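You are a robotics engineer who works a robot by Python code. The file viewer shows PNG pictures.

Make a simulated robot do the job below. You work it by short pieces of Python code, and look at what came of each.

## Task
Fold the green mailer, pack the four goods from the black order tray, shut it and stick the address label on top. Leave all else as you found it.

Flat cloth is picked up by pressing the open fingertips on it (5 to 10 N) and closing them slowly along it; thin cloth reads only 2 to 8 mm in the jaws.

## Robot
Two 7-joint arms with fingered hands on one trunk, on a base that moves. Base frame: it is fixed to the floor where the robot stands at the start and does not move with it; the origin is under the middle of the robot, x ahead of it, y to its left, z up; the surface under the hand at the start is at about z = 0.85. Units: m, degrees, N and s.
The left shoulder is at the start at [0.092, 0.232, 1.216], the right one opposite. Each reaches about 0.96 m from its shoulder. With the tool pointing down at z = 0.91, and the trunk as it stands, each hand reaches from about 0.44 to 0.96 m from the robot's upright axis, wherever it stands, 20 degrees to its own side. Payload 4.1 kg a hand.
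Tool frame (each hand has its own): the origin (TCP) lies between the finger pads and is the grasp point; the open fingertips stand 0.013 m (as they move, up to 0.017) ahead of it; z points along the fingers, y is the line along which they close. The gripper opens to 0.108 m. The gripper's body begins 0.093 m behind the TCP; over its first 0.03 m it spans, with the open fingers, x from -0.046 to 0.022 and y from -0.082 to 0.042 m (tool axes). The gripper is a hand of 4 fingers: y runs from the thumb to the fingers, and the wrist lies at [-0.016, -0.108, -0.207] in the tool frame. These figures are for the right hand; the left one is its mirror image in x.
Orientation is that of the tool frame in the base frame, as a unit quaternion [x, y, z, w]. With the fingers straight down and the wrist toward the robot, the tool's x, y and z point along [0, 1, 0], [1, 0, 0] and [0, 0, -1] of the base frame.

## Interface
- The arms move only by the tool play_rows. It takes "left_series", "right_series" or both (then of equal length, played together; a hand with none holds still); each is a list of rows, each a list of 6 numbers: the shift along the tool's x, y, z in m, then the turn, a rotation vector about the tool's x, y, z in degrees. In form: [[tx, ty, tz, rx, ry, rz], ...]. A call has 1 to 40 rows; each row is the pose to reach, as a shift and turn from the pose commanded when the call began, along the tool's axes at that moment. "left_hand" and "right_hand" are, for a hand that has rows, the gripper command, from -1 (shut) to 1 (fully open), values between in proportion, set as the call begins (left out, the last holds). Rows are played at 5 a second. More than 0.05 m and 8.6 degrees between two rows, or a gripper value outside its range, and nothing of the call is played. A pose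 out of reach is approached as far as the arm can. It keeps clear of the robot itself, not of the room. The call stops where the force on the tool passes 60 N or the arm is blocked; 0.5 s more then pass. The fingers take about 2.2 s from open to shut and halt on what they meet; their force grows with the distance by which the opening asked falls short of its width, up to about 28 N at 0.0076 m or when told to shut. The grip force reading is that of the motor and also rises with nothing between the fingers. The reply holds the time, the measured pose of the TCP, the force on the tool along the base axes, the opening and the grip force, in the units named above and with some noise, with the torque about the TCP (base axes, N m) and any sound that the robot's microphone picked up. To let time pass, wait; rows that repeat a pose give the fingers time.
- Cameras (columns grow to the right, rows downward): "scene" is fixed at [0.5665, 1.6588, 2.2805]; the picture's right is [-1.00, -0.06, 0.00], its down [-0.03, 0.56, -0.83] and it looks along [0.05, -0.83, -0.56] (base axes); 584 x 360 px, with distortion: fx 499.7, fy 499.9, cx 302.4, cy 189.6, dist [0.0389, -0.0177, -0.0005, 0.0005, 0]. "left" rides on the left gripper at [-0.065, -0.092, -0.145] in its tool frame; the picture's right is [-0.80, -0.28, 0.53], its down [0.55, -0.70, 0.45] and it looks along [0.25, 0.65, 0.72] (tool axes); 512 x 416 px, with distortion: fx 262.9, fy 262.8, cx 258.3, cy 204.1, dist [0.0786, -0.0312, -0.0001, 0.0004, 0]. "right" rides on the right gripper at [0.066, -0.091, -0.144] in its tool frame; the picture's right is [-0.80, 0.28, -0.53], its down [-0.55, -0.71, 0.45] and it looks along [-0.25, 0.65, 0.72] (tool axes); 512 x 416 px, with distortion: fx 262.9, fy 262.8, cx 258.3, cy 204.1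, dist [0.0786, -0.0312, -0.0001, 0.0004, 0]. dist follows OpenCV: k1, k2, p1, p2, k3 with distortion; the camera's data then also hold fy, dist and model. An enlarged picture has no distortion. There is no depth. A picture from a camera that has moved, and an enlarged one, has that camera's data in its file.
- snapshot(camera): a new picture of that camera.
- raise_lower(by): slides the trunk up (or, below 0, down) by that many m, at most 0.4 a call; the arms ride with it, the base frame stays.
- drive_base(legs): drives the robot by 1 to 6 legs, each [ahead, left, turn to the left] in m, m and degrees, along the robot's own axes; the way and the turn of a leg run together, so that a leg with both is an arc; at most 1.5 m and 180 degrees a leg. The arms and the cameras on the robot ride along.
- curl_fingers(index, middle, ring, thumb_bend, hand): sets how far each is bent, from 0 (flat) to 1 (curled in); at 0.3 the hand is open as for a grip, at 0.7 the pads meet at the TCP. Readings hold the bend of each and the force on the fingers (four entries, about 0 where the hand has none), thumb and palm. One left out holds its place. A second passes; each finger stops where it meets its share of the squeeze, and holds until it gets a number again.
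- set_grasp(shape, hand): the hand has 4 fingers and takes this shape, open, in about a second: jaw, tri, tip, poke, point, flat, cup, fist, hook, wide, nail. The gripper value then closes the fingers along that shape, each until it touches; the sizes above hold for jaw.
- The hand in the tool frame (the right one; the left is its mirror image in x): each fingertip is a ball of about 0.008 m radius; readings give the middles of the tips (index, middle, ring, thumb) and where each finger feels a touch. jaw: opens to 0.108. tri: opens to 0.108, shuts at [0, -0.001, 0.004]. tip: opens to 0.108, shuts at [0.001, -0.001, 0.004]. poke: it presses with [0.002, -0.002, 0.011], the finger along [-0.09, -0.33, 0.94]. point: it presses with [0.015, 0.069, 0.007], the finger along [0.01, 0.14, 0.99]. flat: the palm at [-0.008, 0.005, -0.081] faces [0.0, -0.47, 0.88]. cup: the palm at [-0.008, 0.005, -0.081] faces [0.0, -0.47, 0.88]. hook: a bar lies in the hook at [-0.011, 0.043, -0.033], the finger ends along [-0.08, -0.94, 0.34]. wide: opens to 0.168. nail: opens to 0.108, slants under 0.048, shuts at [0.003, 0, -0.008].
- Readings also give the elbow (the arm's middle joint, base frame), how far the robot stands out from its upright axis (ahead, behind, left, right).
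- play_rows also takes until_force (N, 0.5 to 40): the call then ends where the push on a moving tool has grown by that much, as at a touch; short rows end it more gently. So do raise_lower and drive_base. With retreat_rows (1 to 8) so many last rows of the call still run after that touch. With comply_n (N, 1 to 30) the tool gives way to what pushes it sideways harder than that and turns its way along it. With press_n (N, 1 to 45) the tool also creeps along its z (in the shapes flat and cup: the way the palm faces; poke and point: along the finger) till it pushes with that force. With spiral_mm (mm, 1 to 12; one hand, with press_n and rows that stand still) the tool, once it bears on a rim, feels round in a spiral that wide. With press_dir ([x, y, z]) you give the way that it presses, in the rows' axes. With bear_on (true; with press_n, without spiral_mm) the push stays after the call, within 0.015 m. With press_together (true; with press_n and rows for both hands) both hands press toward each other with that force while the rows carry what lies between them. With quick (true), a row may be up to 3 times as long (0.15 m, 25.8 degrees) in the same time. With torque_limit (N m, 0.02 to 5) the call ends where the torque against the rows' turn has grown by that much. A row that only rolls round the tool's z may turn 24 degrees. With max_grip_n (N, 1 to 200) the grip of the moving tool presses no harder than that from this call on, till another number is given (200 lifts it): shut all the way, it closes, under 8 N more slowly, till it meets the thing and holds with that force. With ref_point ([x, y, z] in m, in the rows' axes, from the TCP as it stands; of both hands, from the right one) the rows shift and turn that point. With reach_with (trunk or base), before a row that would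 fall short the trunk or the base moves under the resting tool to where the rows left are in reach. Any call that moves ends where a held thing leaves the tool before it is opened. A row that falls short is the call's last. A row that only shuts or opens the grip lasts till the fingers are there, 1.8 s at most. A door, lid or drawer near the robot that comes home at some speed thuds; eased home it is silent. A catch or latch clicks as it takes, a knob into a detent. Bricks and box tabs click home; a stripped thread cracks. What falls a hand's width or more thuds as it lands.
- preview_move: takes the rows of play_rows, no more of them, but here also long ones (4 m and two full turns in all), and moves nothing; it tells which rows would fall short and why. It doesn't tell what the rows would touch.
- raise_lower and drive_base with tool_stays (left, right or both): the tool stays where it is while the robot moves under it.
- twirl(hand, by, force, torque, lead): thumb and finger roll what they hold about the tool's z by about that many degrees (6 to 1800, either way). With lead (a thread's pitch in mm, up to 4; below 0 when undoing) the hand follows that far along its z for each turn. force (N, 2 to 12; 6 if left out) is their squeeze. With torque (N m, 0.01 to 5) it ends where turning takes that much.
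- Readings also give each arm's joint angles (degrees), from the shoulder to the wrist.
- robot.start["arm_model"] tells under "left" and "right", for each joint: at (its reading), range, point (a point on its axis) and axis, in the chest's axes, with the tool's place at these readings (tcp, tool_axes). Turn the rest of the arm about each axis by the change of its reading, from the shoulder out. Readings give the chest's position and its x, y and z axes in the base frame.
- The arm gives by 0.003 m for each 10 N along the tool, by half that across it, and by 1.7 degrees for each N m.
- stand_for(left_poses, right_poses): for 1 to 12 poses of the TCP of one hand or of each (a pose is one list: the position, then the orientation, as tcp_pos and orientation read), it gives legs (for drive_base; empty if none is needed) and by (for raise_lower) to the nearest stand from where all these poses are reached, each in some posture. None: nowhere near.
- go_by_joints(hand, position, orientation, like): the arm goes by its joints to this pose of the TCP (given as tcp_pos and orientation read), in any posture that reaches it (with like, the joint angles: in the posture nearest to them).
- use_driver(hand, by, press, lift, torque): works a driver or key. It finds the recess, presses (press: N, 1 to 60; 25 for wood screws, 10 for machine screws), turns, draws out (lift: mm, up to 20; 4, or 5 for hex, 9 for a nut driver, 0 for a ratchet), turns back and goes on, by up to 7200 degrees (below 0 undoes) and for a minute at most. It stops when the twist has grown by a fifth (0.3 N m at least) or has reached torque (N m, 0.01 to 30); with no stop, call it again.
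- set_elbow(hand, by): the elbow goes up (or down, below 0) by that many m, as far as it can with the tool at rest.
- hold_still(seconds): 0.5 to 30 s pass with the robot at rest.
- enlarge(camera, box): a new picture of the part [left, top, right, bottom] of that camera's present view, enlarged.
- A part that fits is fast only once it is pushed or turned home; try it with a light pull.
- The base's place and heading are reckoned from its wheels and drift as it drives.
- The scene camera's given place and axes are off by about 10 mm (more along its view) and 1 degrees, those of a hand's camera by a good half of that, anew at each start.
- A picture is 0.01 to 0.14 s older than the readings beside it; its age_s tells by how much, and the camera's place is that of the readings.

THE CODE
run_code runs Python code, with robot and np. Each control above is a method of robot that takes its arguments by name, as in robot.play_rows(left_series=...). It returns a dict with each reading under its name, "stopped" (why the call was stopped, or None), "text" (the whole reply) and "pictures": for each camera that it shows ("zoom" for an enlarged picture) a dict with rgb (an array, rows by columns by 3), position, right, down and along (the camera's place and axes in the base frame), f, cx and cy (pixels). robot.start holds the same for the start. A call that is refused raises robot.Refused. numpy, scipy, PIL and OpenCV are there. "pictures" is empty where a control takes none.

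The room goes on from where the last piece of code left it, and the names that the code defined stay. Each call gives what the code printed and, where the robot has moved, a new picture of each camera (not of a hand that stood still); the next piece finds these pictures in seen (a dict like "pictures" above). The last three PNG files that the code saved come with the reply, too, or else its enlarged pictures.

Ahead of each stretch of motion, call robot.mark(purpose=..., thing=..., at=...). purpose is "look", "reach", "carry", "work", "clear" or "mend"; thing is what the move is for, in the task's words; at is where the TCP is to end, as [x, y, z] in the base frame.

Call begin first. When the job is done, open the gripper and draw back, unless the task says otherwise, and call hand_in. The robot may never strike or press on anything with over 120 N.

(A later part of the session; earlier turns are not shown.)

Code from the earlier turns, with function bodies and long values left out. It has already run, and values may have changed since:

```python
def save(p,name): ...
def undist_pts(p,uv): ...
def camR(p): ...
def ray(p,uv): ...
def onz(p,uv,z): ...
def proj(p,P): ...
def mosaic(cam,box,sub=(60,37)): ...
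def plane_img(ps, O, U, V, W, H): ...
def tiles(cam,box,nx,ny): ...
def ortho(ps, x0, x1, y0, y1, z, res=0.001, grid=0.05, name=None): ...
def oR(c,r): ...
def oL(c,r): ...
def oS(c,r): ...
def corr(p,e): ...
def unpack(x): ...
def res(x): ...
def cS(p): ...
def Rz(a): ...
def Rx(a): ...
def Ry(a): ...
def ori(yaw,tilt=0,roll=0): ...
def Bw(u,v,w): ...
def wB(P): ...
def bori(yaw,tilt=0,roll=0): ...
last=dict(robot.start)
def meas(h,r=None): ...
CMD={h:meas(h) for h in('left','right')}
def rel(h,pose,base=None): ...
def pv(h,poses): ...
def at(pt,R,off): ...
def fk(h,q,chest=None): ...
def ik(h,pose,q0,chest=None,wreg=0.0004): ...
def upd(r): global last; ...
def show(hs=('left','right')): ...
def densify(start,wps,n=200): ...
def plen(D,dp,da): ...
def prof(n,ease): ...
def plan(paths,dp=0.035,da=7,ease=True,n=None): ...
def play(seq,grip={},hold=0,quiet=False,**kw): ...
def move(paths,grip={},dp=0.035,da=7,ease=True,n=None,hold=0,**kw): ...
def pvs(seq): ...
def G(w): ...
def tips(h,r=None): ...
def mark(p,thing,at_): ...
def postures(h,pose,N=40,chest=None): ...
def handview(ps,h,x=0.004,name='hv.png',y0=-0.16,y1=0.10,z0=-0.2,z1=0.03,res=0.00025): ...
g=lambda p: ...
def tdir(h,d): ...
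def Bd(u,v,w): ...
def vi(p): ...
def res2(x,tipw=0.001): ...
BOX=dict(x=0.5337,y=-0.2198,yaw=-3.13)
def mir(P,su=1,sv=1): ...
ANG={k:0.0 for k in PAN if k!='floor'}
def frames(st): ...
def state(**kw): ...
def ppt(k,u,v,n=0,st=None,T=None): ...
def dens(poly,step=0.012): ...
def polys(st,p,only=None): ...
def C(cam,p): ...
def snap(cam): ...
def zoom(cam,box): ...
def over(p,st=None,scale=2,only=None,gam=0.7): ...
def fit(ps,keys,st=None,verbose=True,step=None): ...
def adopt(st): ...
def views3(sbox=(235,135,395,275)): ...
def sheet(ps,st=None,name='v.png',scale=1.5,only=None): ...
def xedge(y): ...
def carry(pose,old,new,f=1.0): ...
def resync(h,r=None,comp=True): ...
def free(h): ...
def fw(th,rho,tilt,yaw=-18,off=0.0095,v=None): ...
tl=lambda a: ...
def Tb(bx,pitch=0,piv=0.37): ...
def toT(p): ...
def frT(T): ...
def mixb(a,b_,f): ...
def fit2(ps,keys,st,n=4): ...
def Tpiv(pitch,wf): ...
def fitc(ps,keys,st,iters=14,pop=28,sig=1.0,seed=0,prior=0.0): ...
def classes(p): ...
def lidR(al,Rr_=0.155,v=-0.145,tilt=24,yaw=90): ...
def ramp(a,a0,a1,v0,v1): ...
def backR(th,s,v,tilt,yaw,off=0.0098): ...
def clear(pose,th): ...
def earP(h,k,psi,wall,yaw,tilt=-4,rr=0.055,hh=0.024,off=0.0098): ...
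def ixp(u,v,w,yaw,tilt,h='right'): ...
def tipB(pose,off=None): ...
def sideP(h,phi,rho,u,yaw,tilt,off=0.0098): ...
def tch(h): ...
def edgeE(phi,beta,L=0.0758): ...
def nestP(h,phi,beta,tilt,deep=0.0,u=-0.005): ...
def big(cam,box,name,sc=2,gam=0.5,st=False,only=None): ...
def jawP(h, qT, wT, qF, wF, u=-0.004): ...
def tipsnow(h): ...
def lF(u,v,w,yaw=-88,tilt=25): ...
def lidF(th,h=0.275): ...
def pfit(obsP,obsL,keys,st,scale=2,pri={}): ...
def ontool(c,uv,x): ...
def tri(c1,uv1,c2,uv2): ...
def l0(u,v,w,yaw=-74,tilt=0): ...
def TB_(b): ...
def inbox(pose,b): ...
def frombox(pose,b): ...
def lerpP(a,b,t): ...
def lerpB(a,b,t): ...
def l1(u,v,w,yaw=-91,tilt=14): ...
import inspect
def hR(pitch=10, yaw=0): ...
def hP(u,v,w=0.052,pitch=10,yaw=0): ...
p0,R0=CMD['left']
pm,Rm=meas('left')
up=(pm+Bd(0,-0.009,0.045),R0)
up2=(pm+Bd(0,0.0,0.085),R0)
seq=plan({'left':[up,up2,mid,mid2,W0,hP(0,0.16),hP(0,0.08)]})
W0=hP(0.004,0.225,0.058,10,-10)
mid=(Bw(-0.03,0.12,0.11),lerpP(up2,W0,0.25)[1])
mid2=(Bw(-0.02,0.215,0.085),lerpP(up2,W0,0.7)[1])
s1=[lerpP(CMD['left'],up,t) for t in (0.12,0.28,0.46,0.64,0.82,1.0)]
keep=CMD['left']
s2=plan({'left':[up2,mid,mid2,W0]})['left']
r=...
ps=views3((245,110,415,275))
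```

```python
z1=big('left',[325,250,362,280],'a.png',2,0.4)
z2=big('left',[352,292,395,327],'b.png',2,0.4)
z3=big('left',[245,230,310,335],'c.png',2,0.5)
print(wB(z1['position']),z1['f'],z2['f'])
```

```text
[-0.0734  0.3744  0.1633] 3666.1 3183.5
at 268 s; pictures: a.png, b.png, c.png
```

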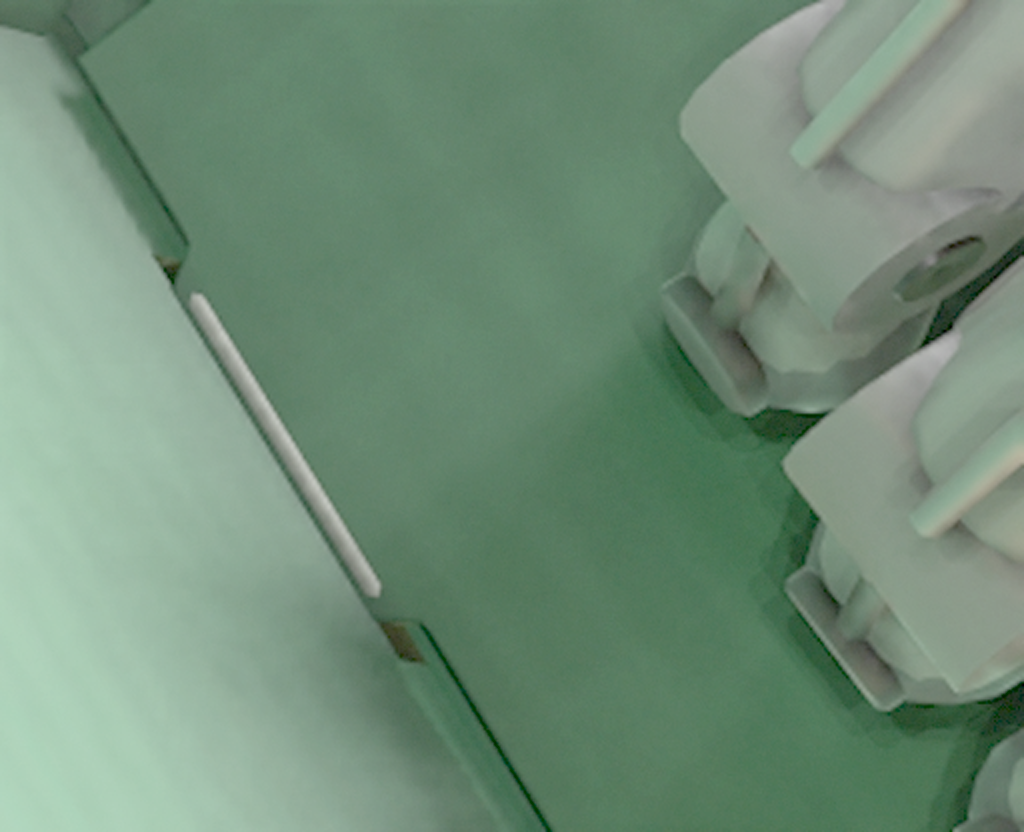

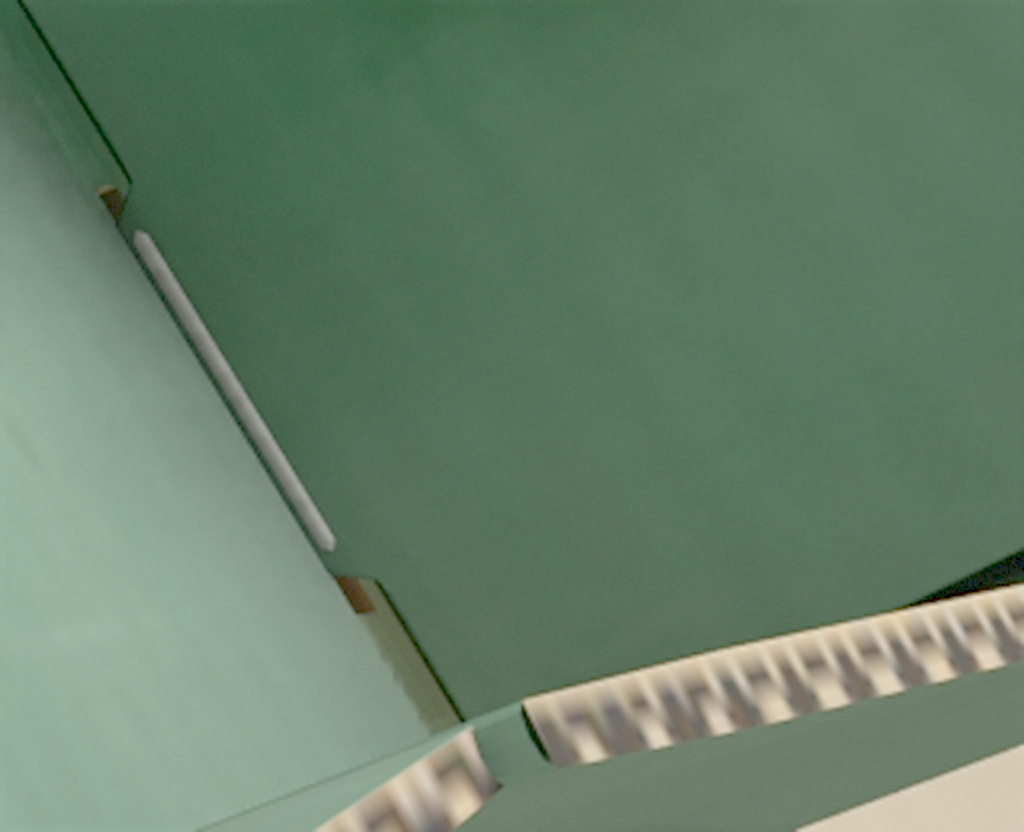

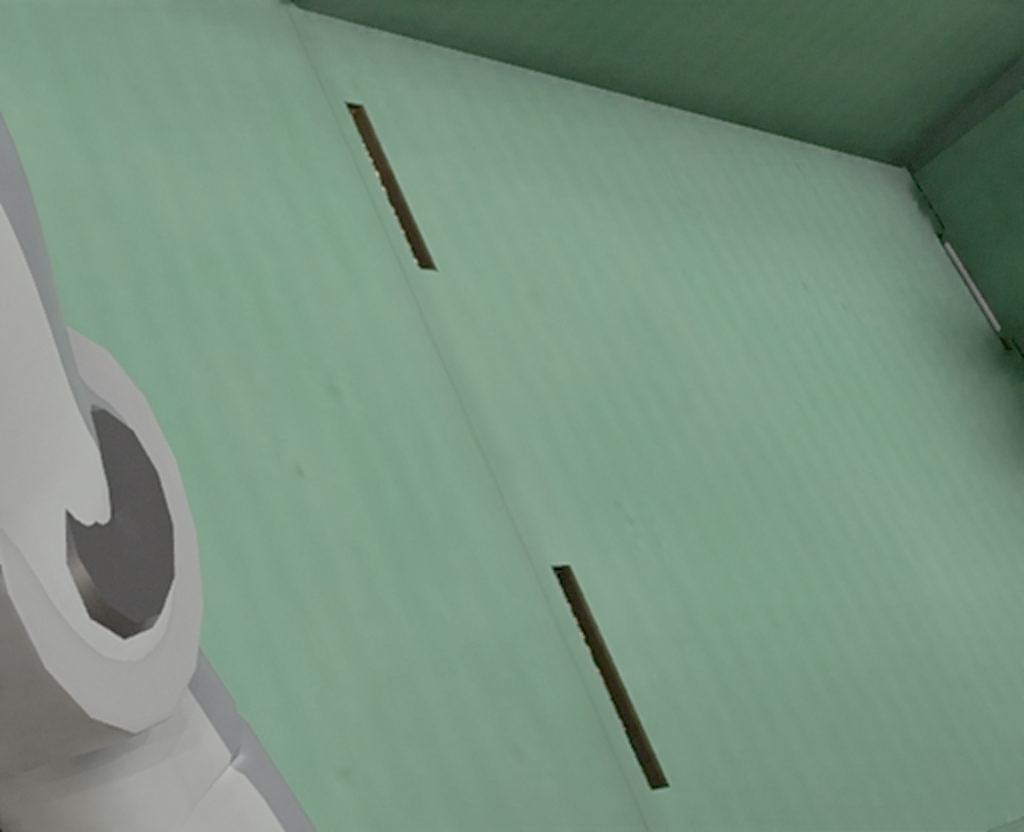

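```python
resync('right',comp=False); pR0=CMD['right']
dn=[(pR0[0]+np.array([0,0,-d]),pR0[1]) for d in (0.004,0.008,0.011,0.013)]
mark('work','right inner wall of the green mailer',dn[-1][0])
r=play({'right':dn},hold=2)
print([k for k in r if not k.startswith(('left_','right_'))])
print(r['right_fingertips'],r['right_touch'])
z1=big('left',[325,250,362,280],'a.png',2,0.4)
z2=big('right',[350,255,430,320],'b.png',2,0.55)
```

```text
t 270.0 stopped: None
right B [ 0.0024 -0.1083  0.0396] err [ 0.4  0.7 11.5] F [-1.7, -5.5, 27.7] M [0.07, -0.01, -0.02] w 0.0122 ff [15.8, 7.4, 2.8, 0.0, 31.3, 0.0]
["right joints allow a turn about the tool's z of: [30.0, -350.0]"]
['stopped', 'text', 'time', "right joints allow a turn about the tool's z of", 'trunk travel left (down, up)', 'robot x, y, heading', 'stands out', 'chest position', 'chest axes', 'pictures']
[[0.0087, 0.0117, 0.0033], [-0.009, 0.0111, 0.0025], [-0.0276, 0.0097, -0.0013], [0.001, -0.0089, 0.0008]] [[0.01, 0.0069, 0.0042], [-0.0088, 0.0063, 0.003], [-0.0271, 0.0041, -0.0004], [0.0012, -0.0041, 0.0012]]
at 270 s; pictures: scene, left, a.png, b.png
```

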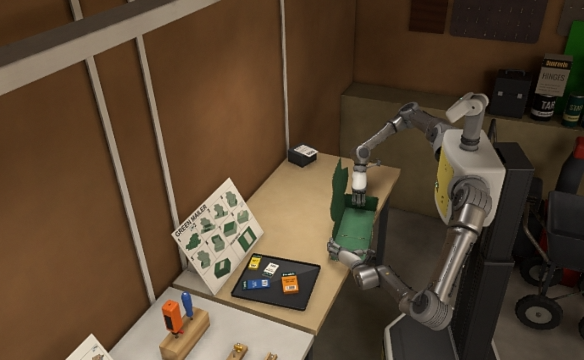

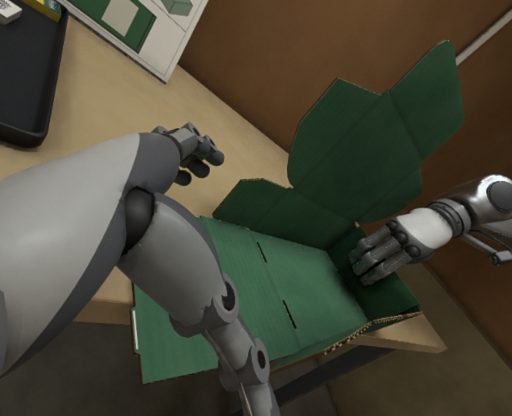

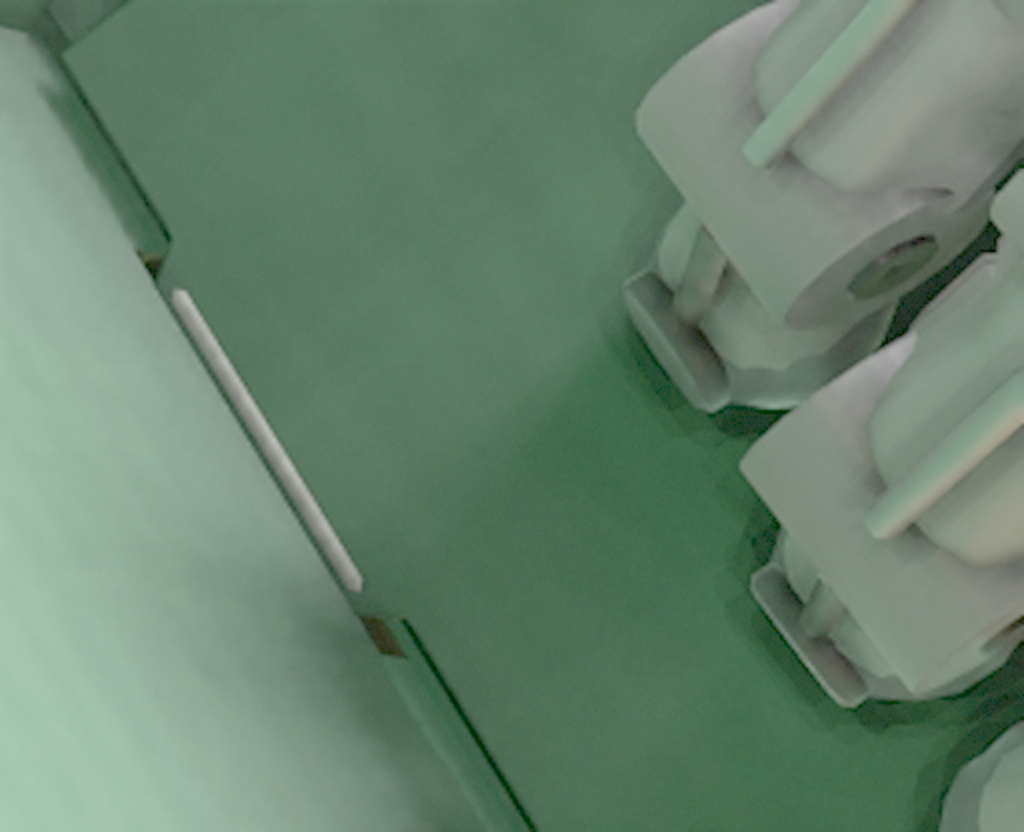

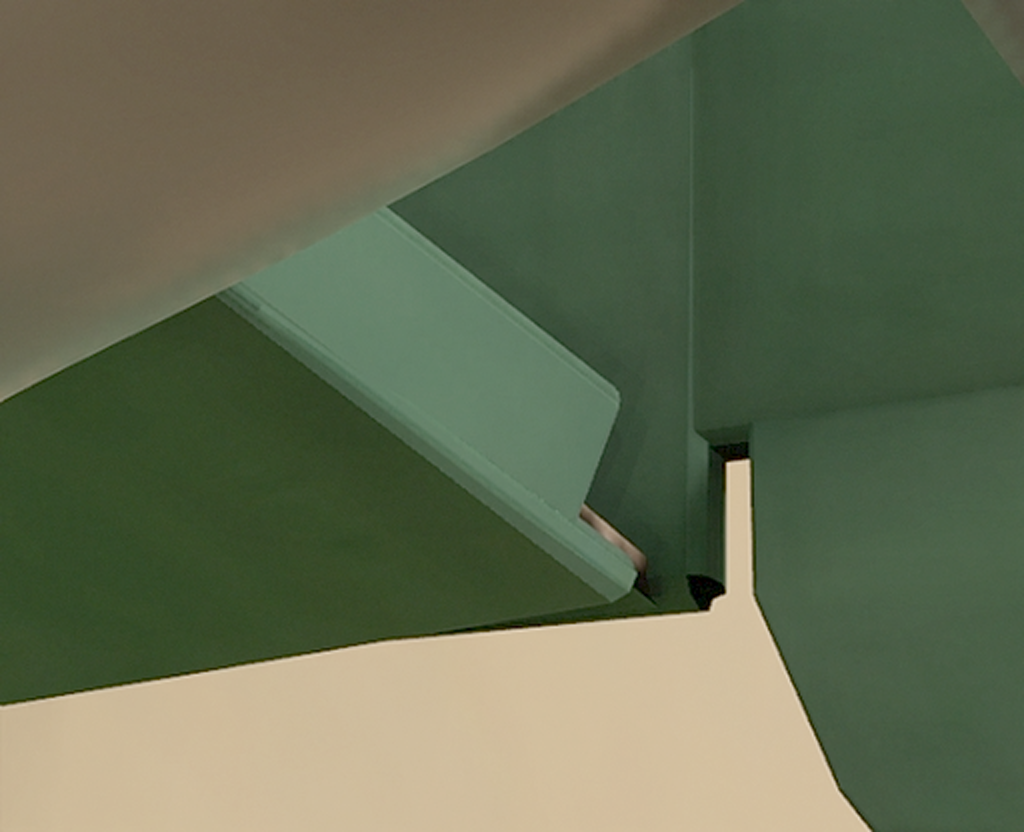

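```python
ps=views3((245,110,415,275))
st=state(yaw=BOX['yaw']+4,x=BOX['x']-0.006,spR=74,inR=106,feR=90,beR=90)
st=fitc(ps,['x','y','yaw','front','back','lid','feL','beL','duL'],st,prior=0.0,sig=1.5)
st=st[0] if isinstance(st,tuple) else st
print({k:round(float(v),4) for k,v in st.items()})
sheet(ps,st,'v.png')
print(tipsnow('left'))
```

```text
{'x': 0.4279, 'y': -0.1984, 'yaw': -11.0, 'front': 84.1, 'back': 82.8, 'lid': 2.4, 'feL': -11.1, 'beL': 4.1, 'duL': 2.7} -67598
{'x': 0.4279, 'y': -0.1984, 'yaw': -11.0452, 'front': 84.0886, 'back': 82.8176, 'lid': 2.4263, 'tuck': 0.0, 'feL': -11.0946, 'beL': 4.073, 'duL': 2.6828, 'outL': 0.0, 'spL': 0.0, 'inL': 0.0, 'feR': 90.0, 'beR': 90.0, 'duR': 14.7856, 'outR': 90.0, 'spR': 74.0, 'inR': 106.0}
[[0.547 0.008 0.924]
 [0.548 0.011 0.905]
 [0.551 0.017 0.889]
 [0.375 0.064 0.905]]
at 270 s; pictures: scene, v.png
```

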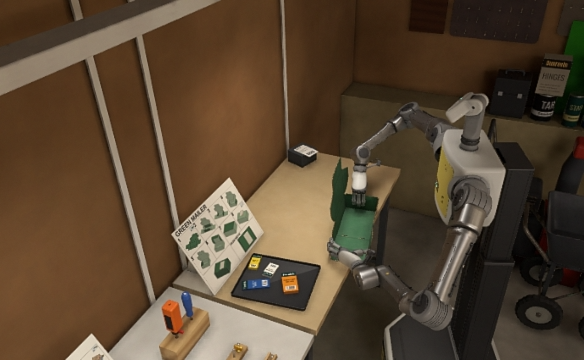

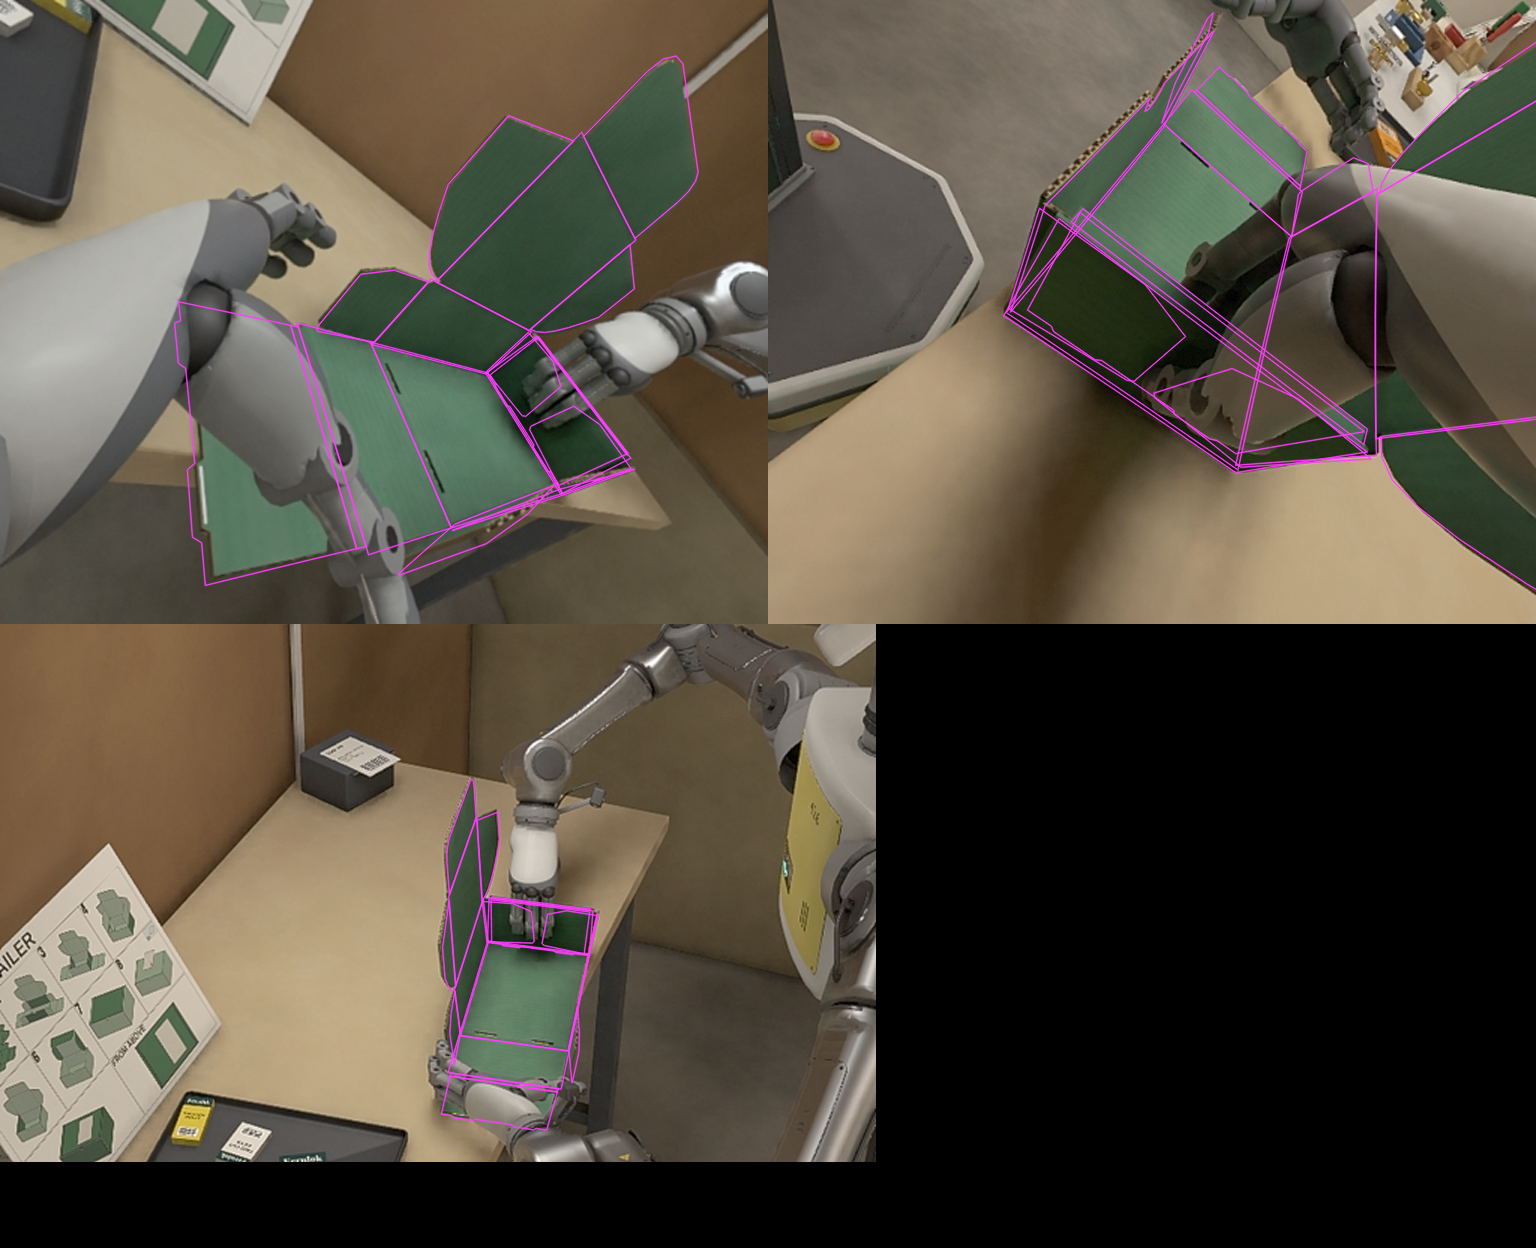

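```python
adopt(st); d=Bd(0,-0.003,0); BOX['x']+=d[0]; BOX['y']+=d[1]; ANG['feL']=-8
print(last['left_fingertips'],last['left_grip_width'],last['left_bend'])
print([np.round(wB(t),4) for t in tips('left')]); print([np.round(wB(t),4) for t in tips('right')])
for k,su in (('feL',-1),('beL',1)):
    for hh in (0.03,0.045,0.058):
        print(k,hh,np.round(wB(ppt(k,su*(0.0755+hh),0.1808,-0.00135)),4),np.round(wB(ppt(k,su*(0.0755+hh),0.110,-0.00135)),4))
pl=ps[0]
handview([pl],'left',x=-0.0096,name='hv.png',y0=-0.13,y1=0.13,z0=-0.16,z1=0.03)
z=big('right',[255,0,335,90],'a.png',2,0.5,st=state(),only=['feL','front'])
```

```text
[[-0.0096, 0.0907, -0.0207], [0.0097, 0.0907, -0.0191], [0.0272, 0.0919, -0.0233], [0.0109, -0.0901, -0.0162]] 0.168 [0.12, 0.14, 0.1, 0.0]
[array([0.0765, 0.2295, 0.075 ]), array([0.0768, 0.2316, 0.0558]), array([0.079 , 0.2389, 0.0394]), array([-0.1029,  0.252 ,  0.0536])]
[array([-0.0106, -0.0999,  0.0359]), array([ 0.0071, -0.0995,  0.0366]), array([ 0.0258, -0.0996,  0.0404]), array([-0.0017, -0.1199,  0.0391])]
feL 0.03 [-0.0897  0.1799  0.03  ] [-0.0799  0.1098  0.0311]
feL 0.045 [-0.0913  0.1799  0.045 ] [-0.0815  0.1098  0.046 ]
feL 0.058 [-0.0926  0.1799  0.0579] [-0.0828  0.1098  0.0589]
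beL 0.03 [0.0756 0.1807 0.0316] [0.0806 0.1101 0.0309]
beL 0.045 [0.0775 0.1807 0.0465] [0.0825 0.1101 0.0458]
beL 0.058 [0.0791 0.1807 0.0594] [0.0841 0.1101 0.0587]
at 270 s; pictures: hv.png, a.png
```

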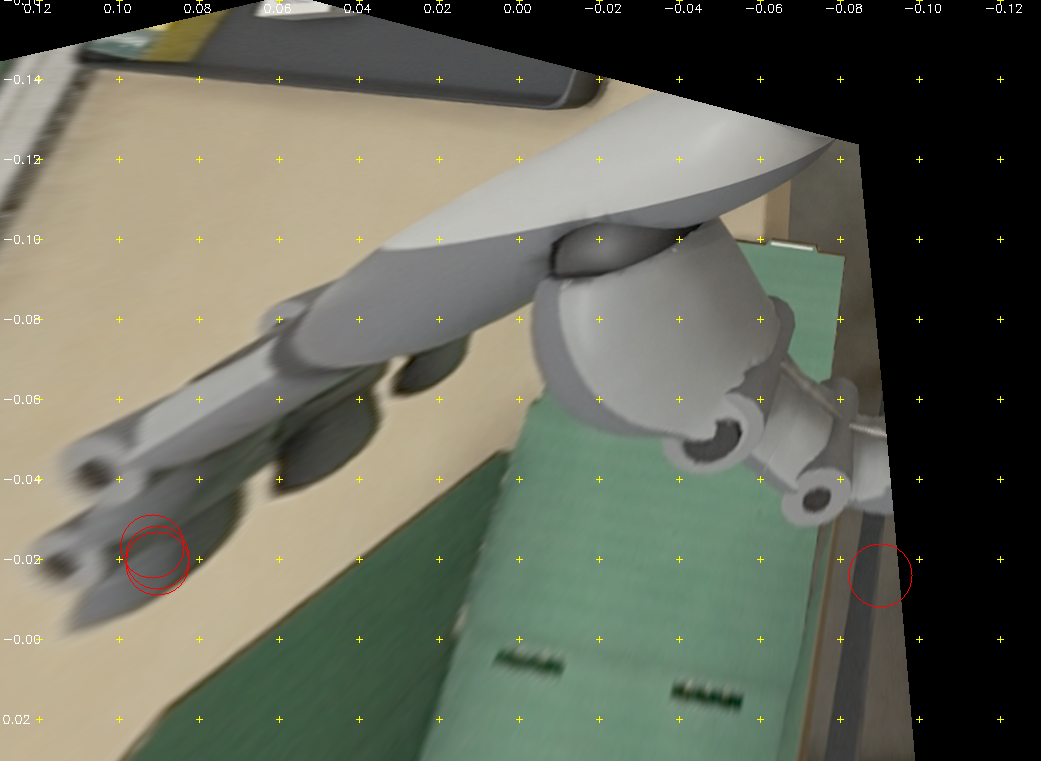

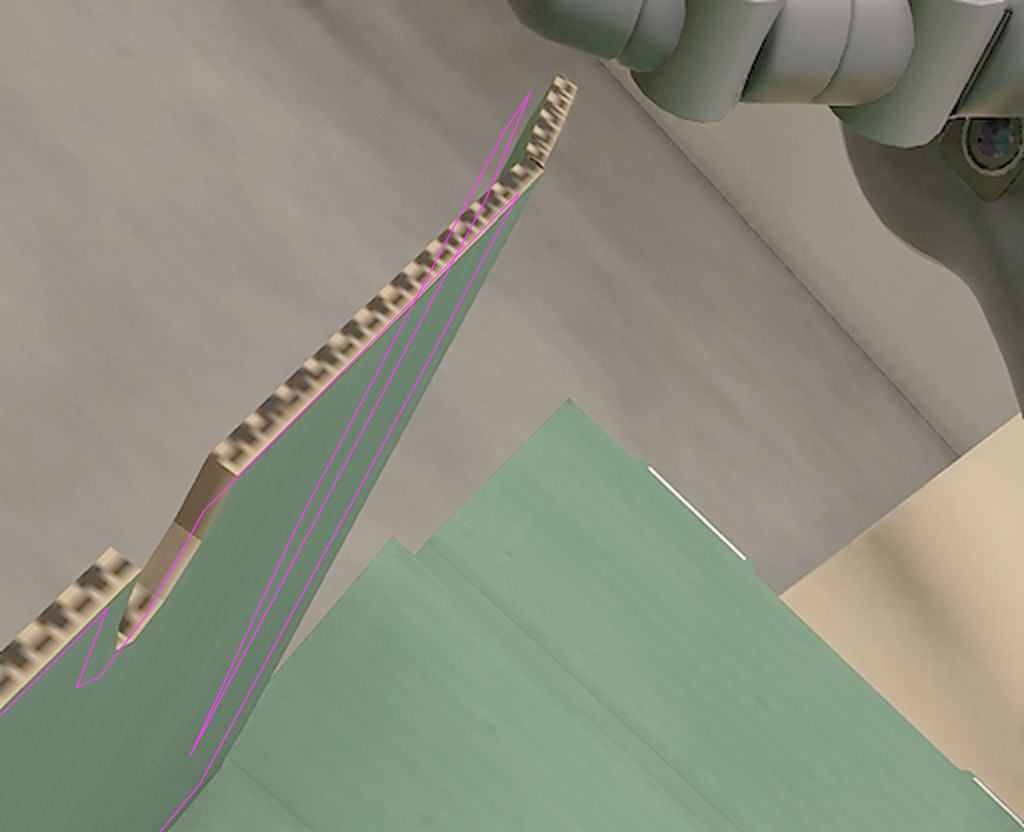

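```python
ANG['feL']=-4; ANG['beL']=1
P0=hP(0.005,0.195,0.053,10,-11); P1=hP(0.004,0.168,0.052,10,-11); P2=hP(-0.012,0.161,0.052,10,-5); P3=hP(-0.009,0.152,0.052,10,0)
TL=np.array(last['left_fingertips'])
for P in (P0,P1,P2,P3): print([np.round(wB(P[0]+P[1]@t),3).tolist() for t in TL])
mark('reach','left ears of the green mailer',P3[0])
pRn=(pR0[0]+np.array([0,0,-0.001]),pR0[1])
seq=plan({'left':[P0,P1,P2,P3]},dp=0.014,da=4)
n=len(seq['left']); seq['right']=[lerpP(CMD['right'],pRn,min(1,(i+1)/4)) for i in range(n)]
r=play(seq)
print([np.round(wB(t),4) for t in tips('left')],tch('left'))
sheet([snap('left'),snap('right')],False,'v.png',1.8)
```

```text
[[0.098, 0.196, 0.066], [0.098, 0.198, 0.047], [0.1, 0.205, 0.03], [-0.08, 0.23, 0.045]]
[[0.097, 0.169, 0.065], [0.097, 0.171, 0.046], [0.099, 0.178, 0.029], [-0.081, 0.203, 0.044]]
[[0.08, 0.172, 0.065], [0.08, 0.174, 0.046], [0.082, 0.181, 0.029], [-0.1, 0.187, 0.044]]
[[0.082, 0.171, 0.065], [0.082, 0.172, 0.046], [0.083, 0.18, 0.029], [-0.099, 0.17, 0.044]]
t 272.4 stopped: None
left B [-0.0086  0.154   0.0519] err [ 0.7826  1.9201 -0.1   ] F [0.4, 5.4, 0.9] M [0.05, 0.09, -0.43] w 0.1676 ff [0.0, 0.0, 0.0, 0.1, 4.7, 0.0]
right B [-0.0021 -0.112   0.0397] err [-0.7 -0.2 -0.4] F [-0.5, -5.1, 0.2] M [0.01, 0.0, 0.22] w 0.0105 ff [8.8, 6.0, 4.7, 0.1, 24.4, 0.0]
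["left joints allow a turn about the tool's z of: [360.0, -130.0]", "right joints allow a turn about the tool's z of: [30.0, -350.0]"]
[array([0.0827, 0.1706, 0.0631]), array([0.0832, 0.1737, 0.0463]), array([0.0832, 0.1818, 0.0291]), array([-0.0989,  0.1732,  0.0453])] [None, None, None, [0.0066, -0.0803, -0.0144]]
at 272 s; pictures: scene, left, v.png
```

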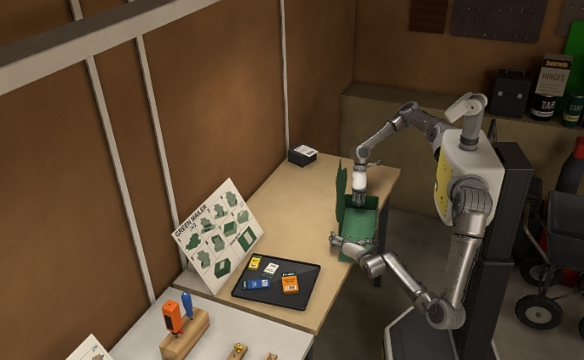

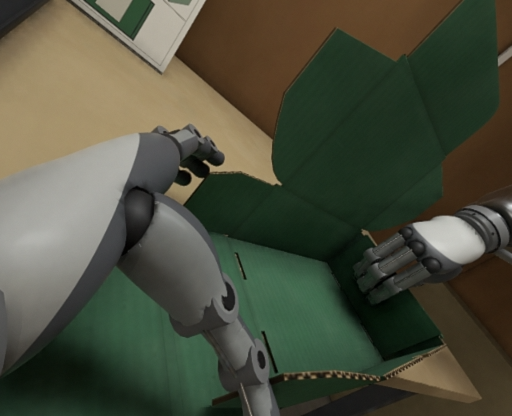

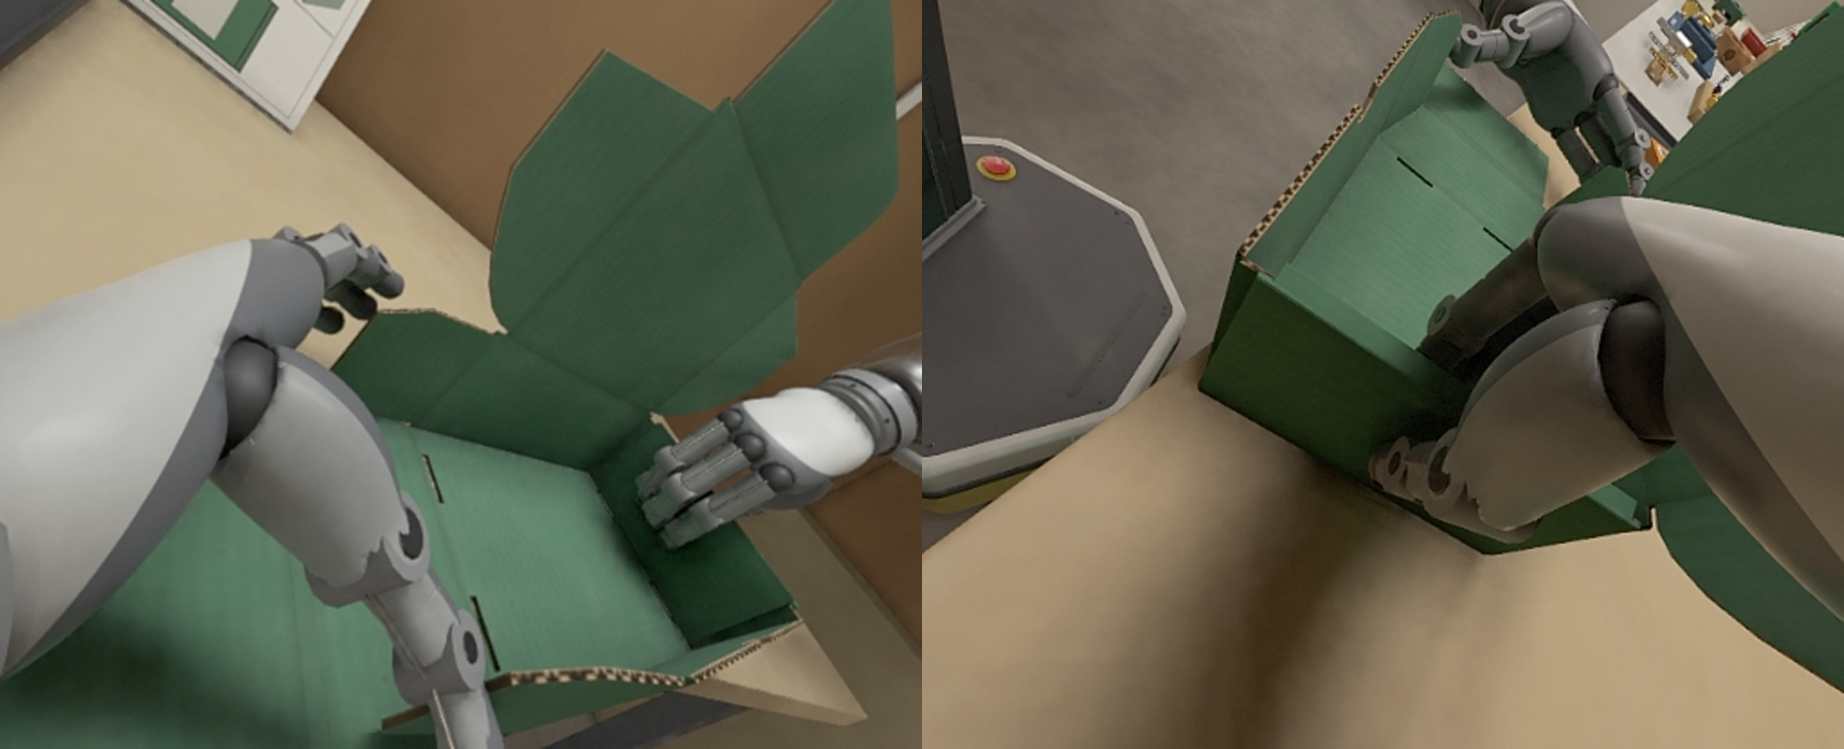

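```python
ps=views3((245,110,415,275))
st=fitc(ps,['x','y','yaw','front','back','lid','feL','beL'],state(yaw=BOX['yaw']+3,x=BOX['x']-0.006,feL=10),prior=0.0,sig=1.5)
sheet(ps[:2],st,'v.png',1.8)
z=big('left',[190,330,310,415],'a.png',2,0.5)
z=big('right',[245,0,345,80],'b.png',2,0.5)
print(last['right_fingertips'])
```

```text
{'x': 0.418, 'y': -0.2002, 'yaw': -6.7, 'front': 85.2, 'back': 83.3, 'lid': 1.2, 'feL': 12.7, 'beL': 2.4} -105839
[[0.0065, 0.0098, 0.0026], [-0.0098, 0.011, 0.0019], [-0.0265, 0.0114, 0.0006], [0.0012, -0.0085, 0.0015]]
at 272 s; pictures: v.png, a.png, b.png
```

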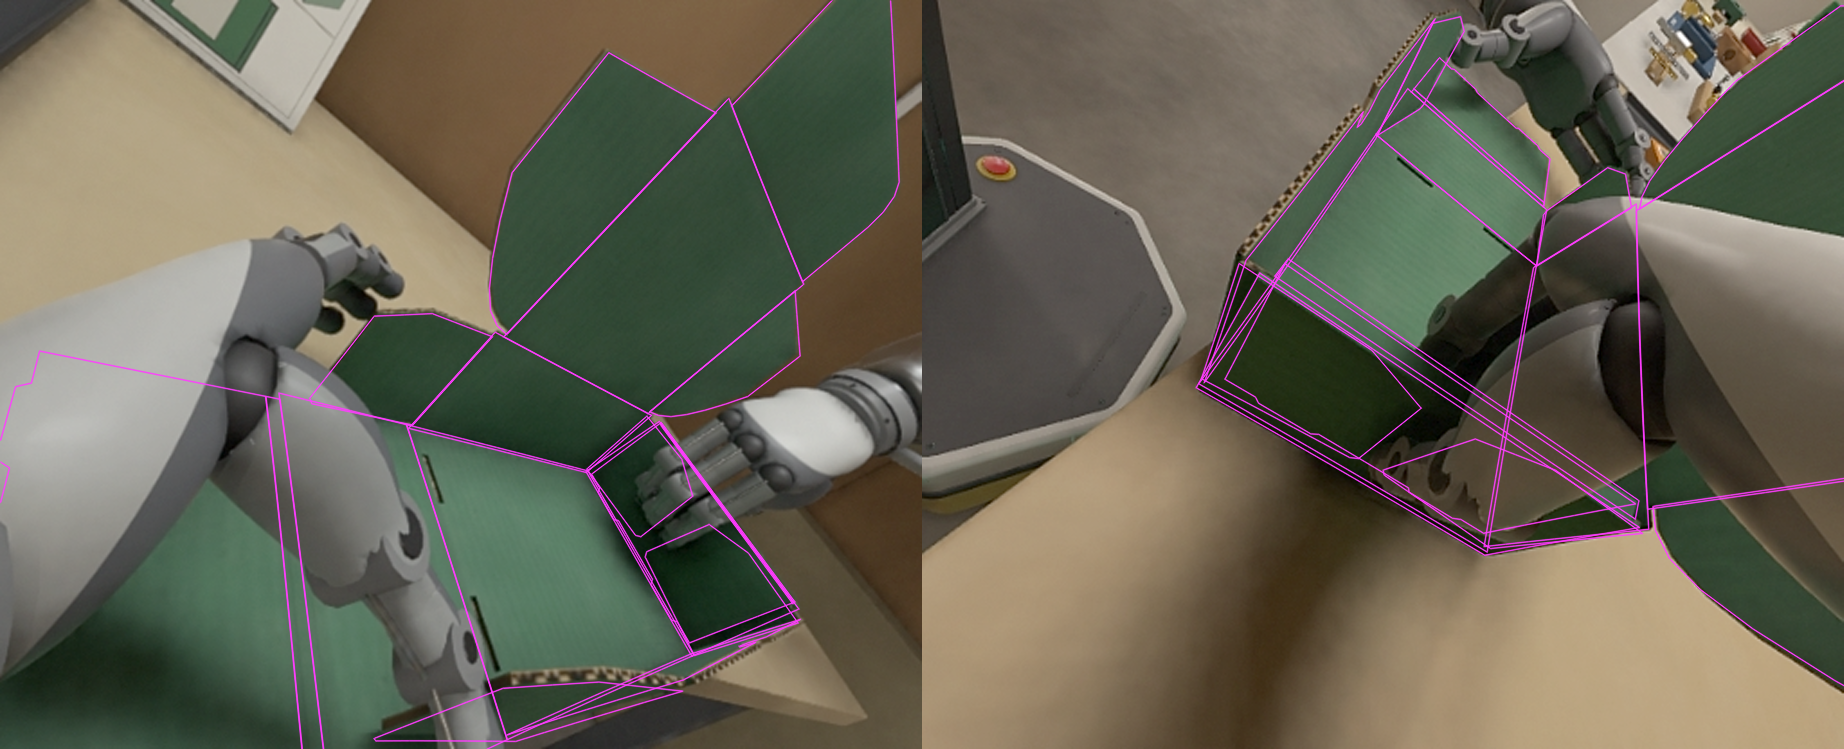

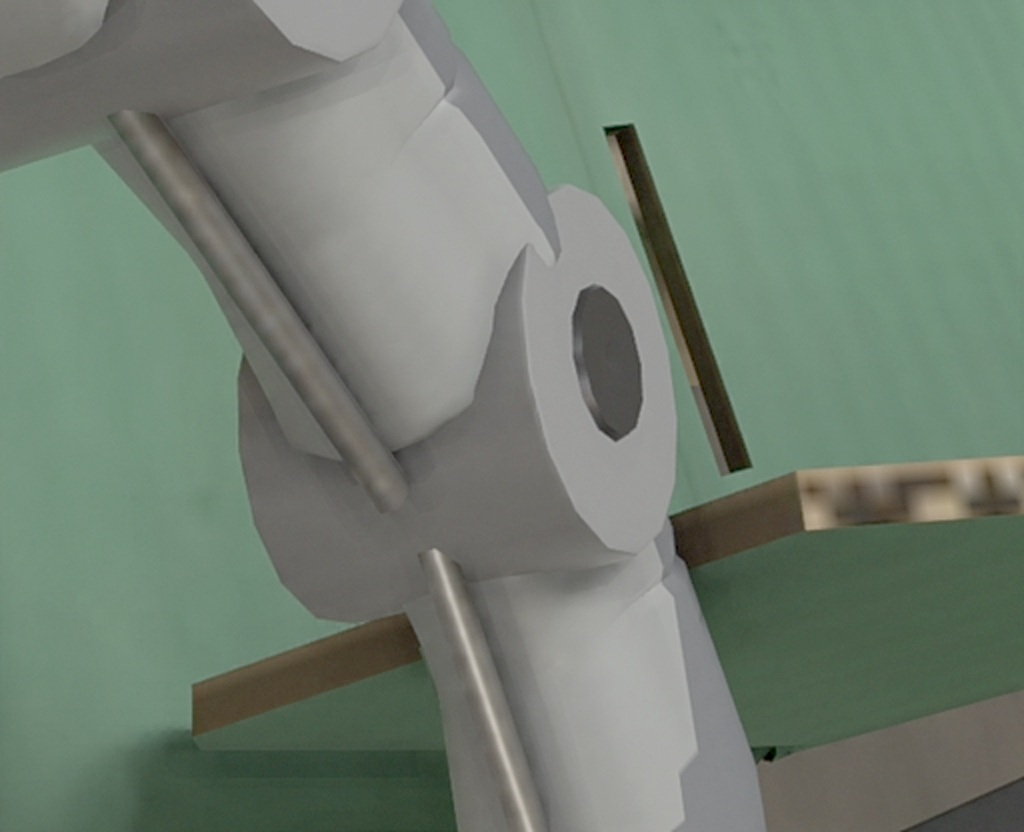

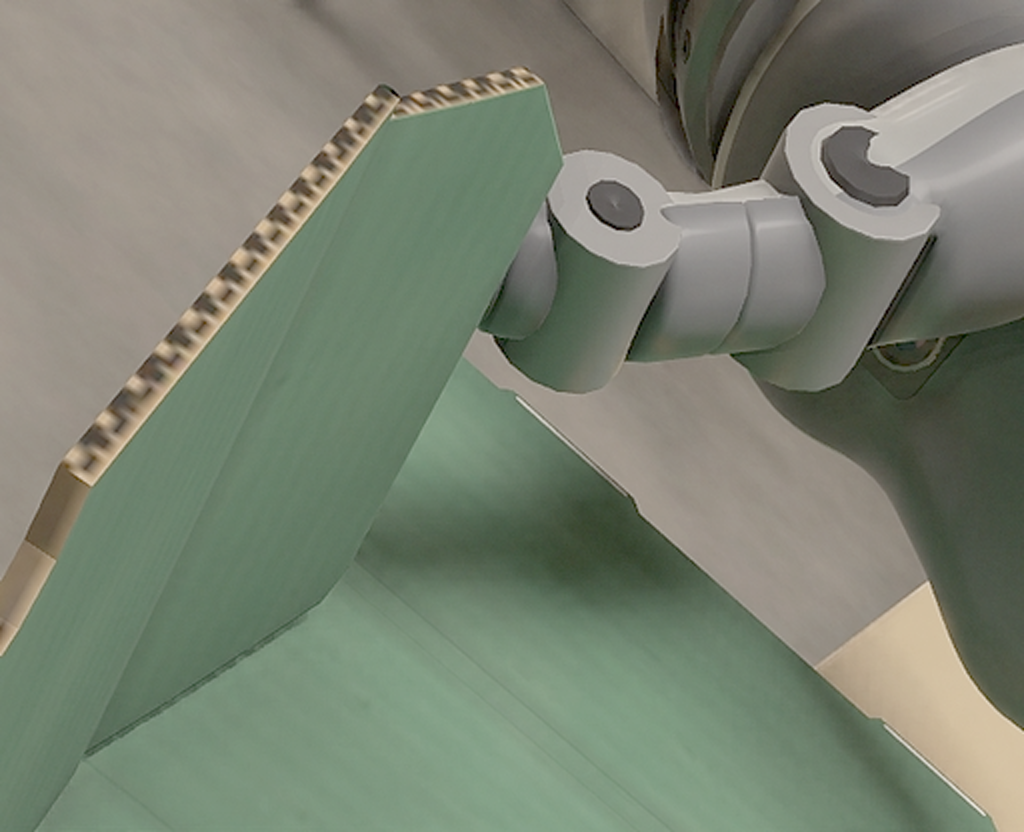

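```python
adopt(st); d=Bd(0,-0.003,0); BOX['x']+=d[0]; BOX['y']+=d[1]
pl=ps[0]
for i,uu in enumerate((0.0393,-0.0393)):
    c=proj(pl,Bw(uu,-0.104,0.004))[0]; print(c)
    big('left',[c[0]-24,c[1]-20,c[0]+24,c[1]+20],'ab'[i]+'.png',2,0.4)
z2=big('right',[350,255,430,320],'c.png',2,0.55)
print([np.round(wB(t),4) for t in tips('left')]); show()
```

```text
[336.5737 280.4887]
[367.1881 333.7474]
[array([0.1049, 0.1668, 0.0631]), array([0.1056, 0.1699, 0.0463]), array([0.1063, 0.178 , 0.0291]), array([-0.076 ,  0.1832,  0.0453])]
left B [0.0126 0.1572 0.0519] err [ 0.7826  1.9201 -0.1   ] F [0.4, 5.4, 0.9] M [0.05, 0.09, -0.43] w 0.1676 ff [0.0, 0.0, 0.0, 0.1, 4.7, 0.0]
right B [-0.0012 -0.1086  0.0397] err [-0.7 -0.2 -0.4] F [-0.5, -5.1, 0.2] M [0.01, 0.0, 0.22] w 0.0105 ff [8.8, 6.0, 4.7, 0.1, 24.4, 0.0]
at 272 s; pictures: a.png, b.png, c.png
```

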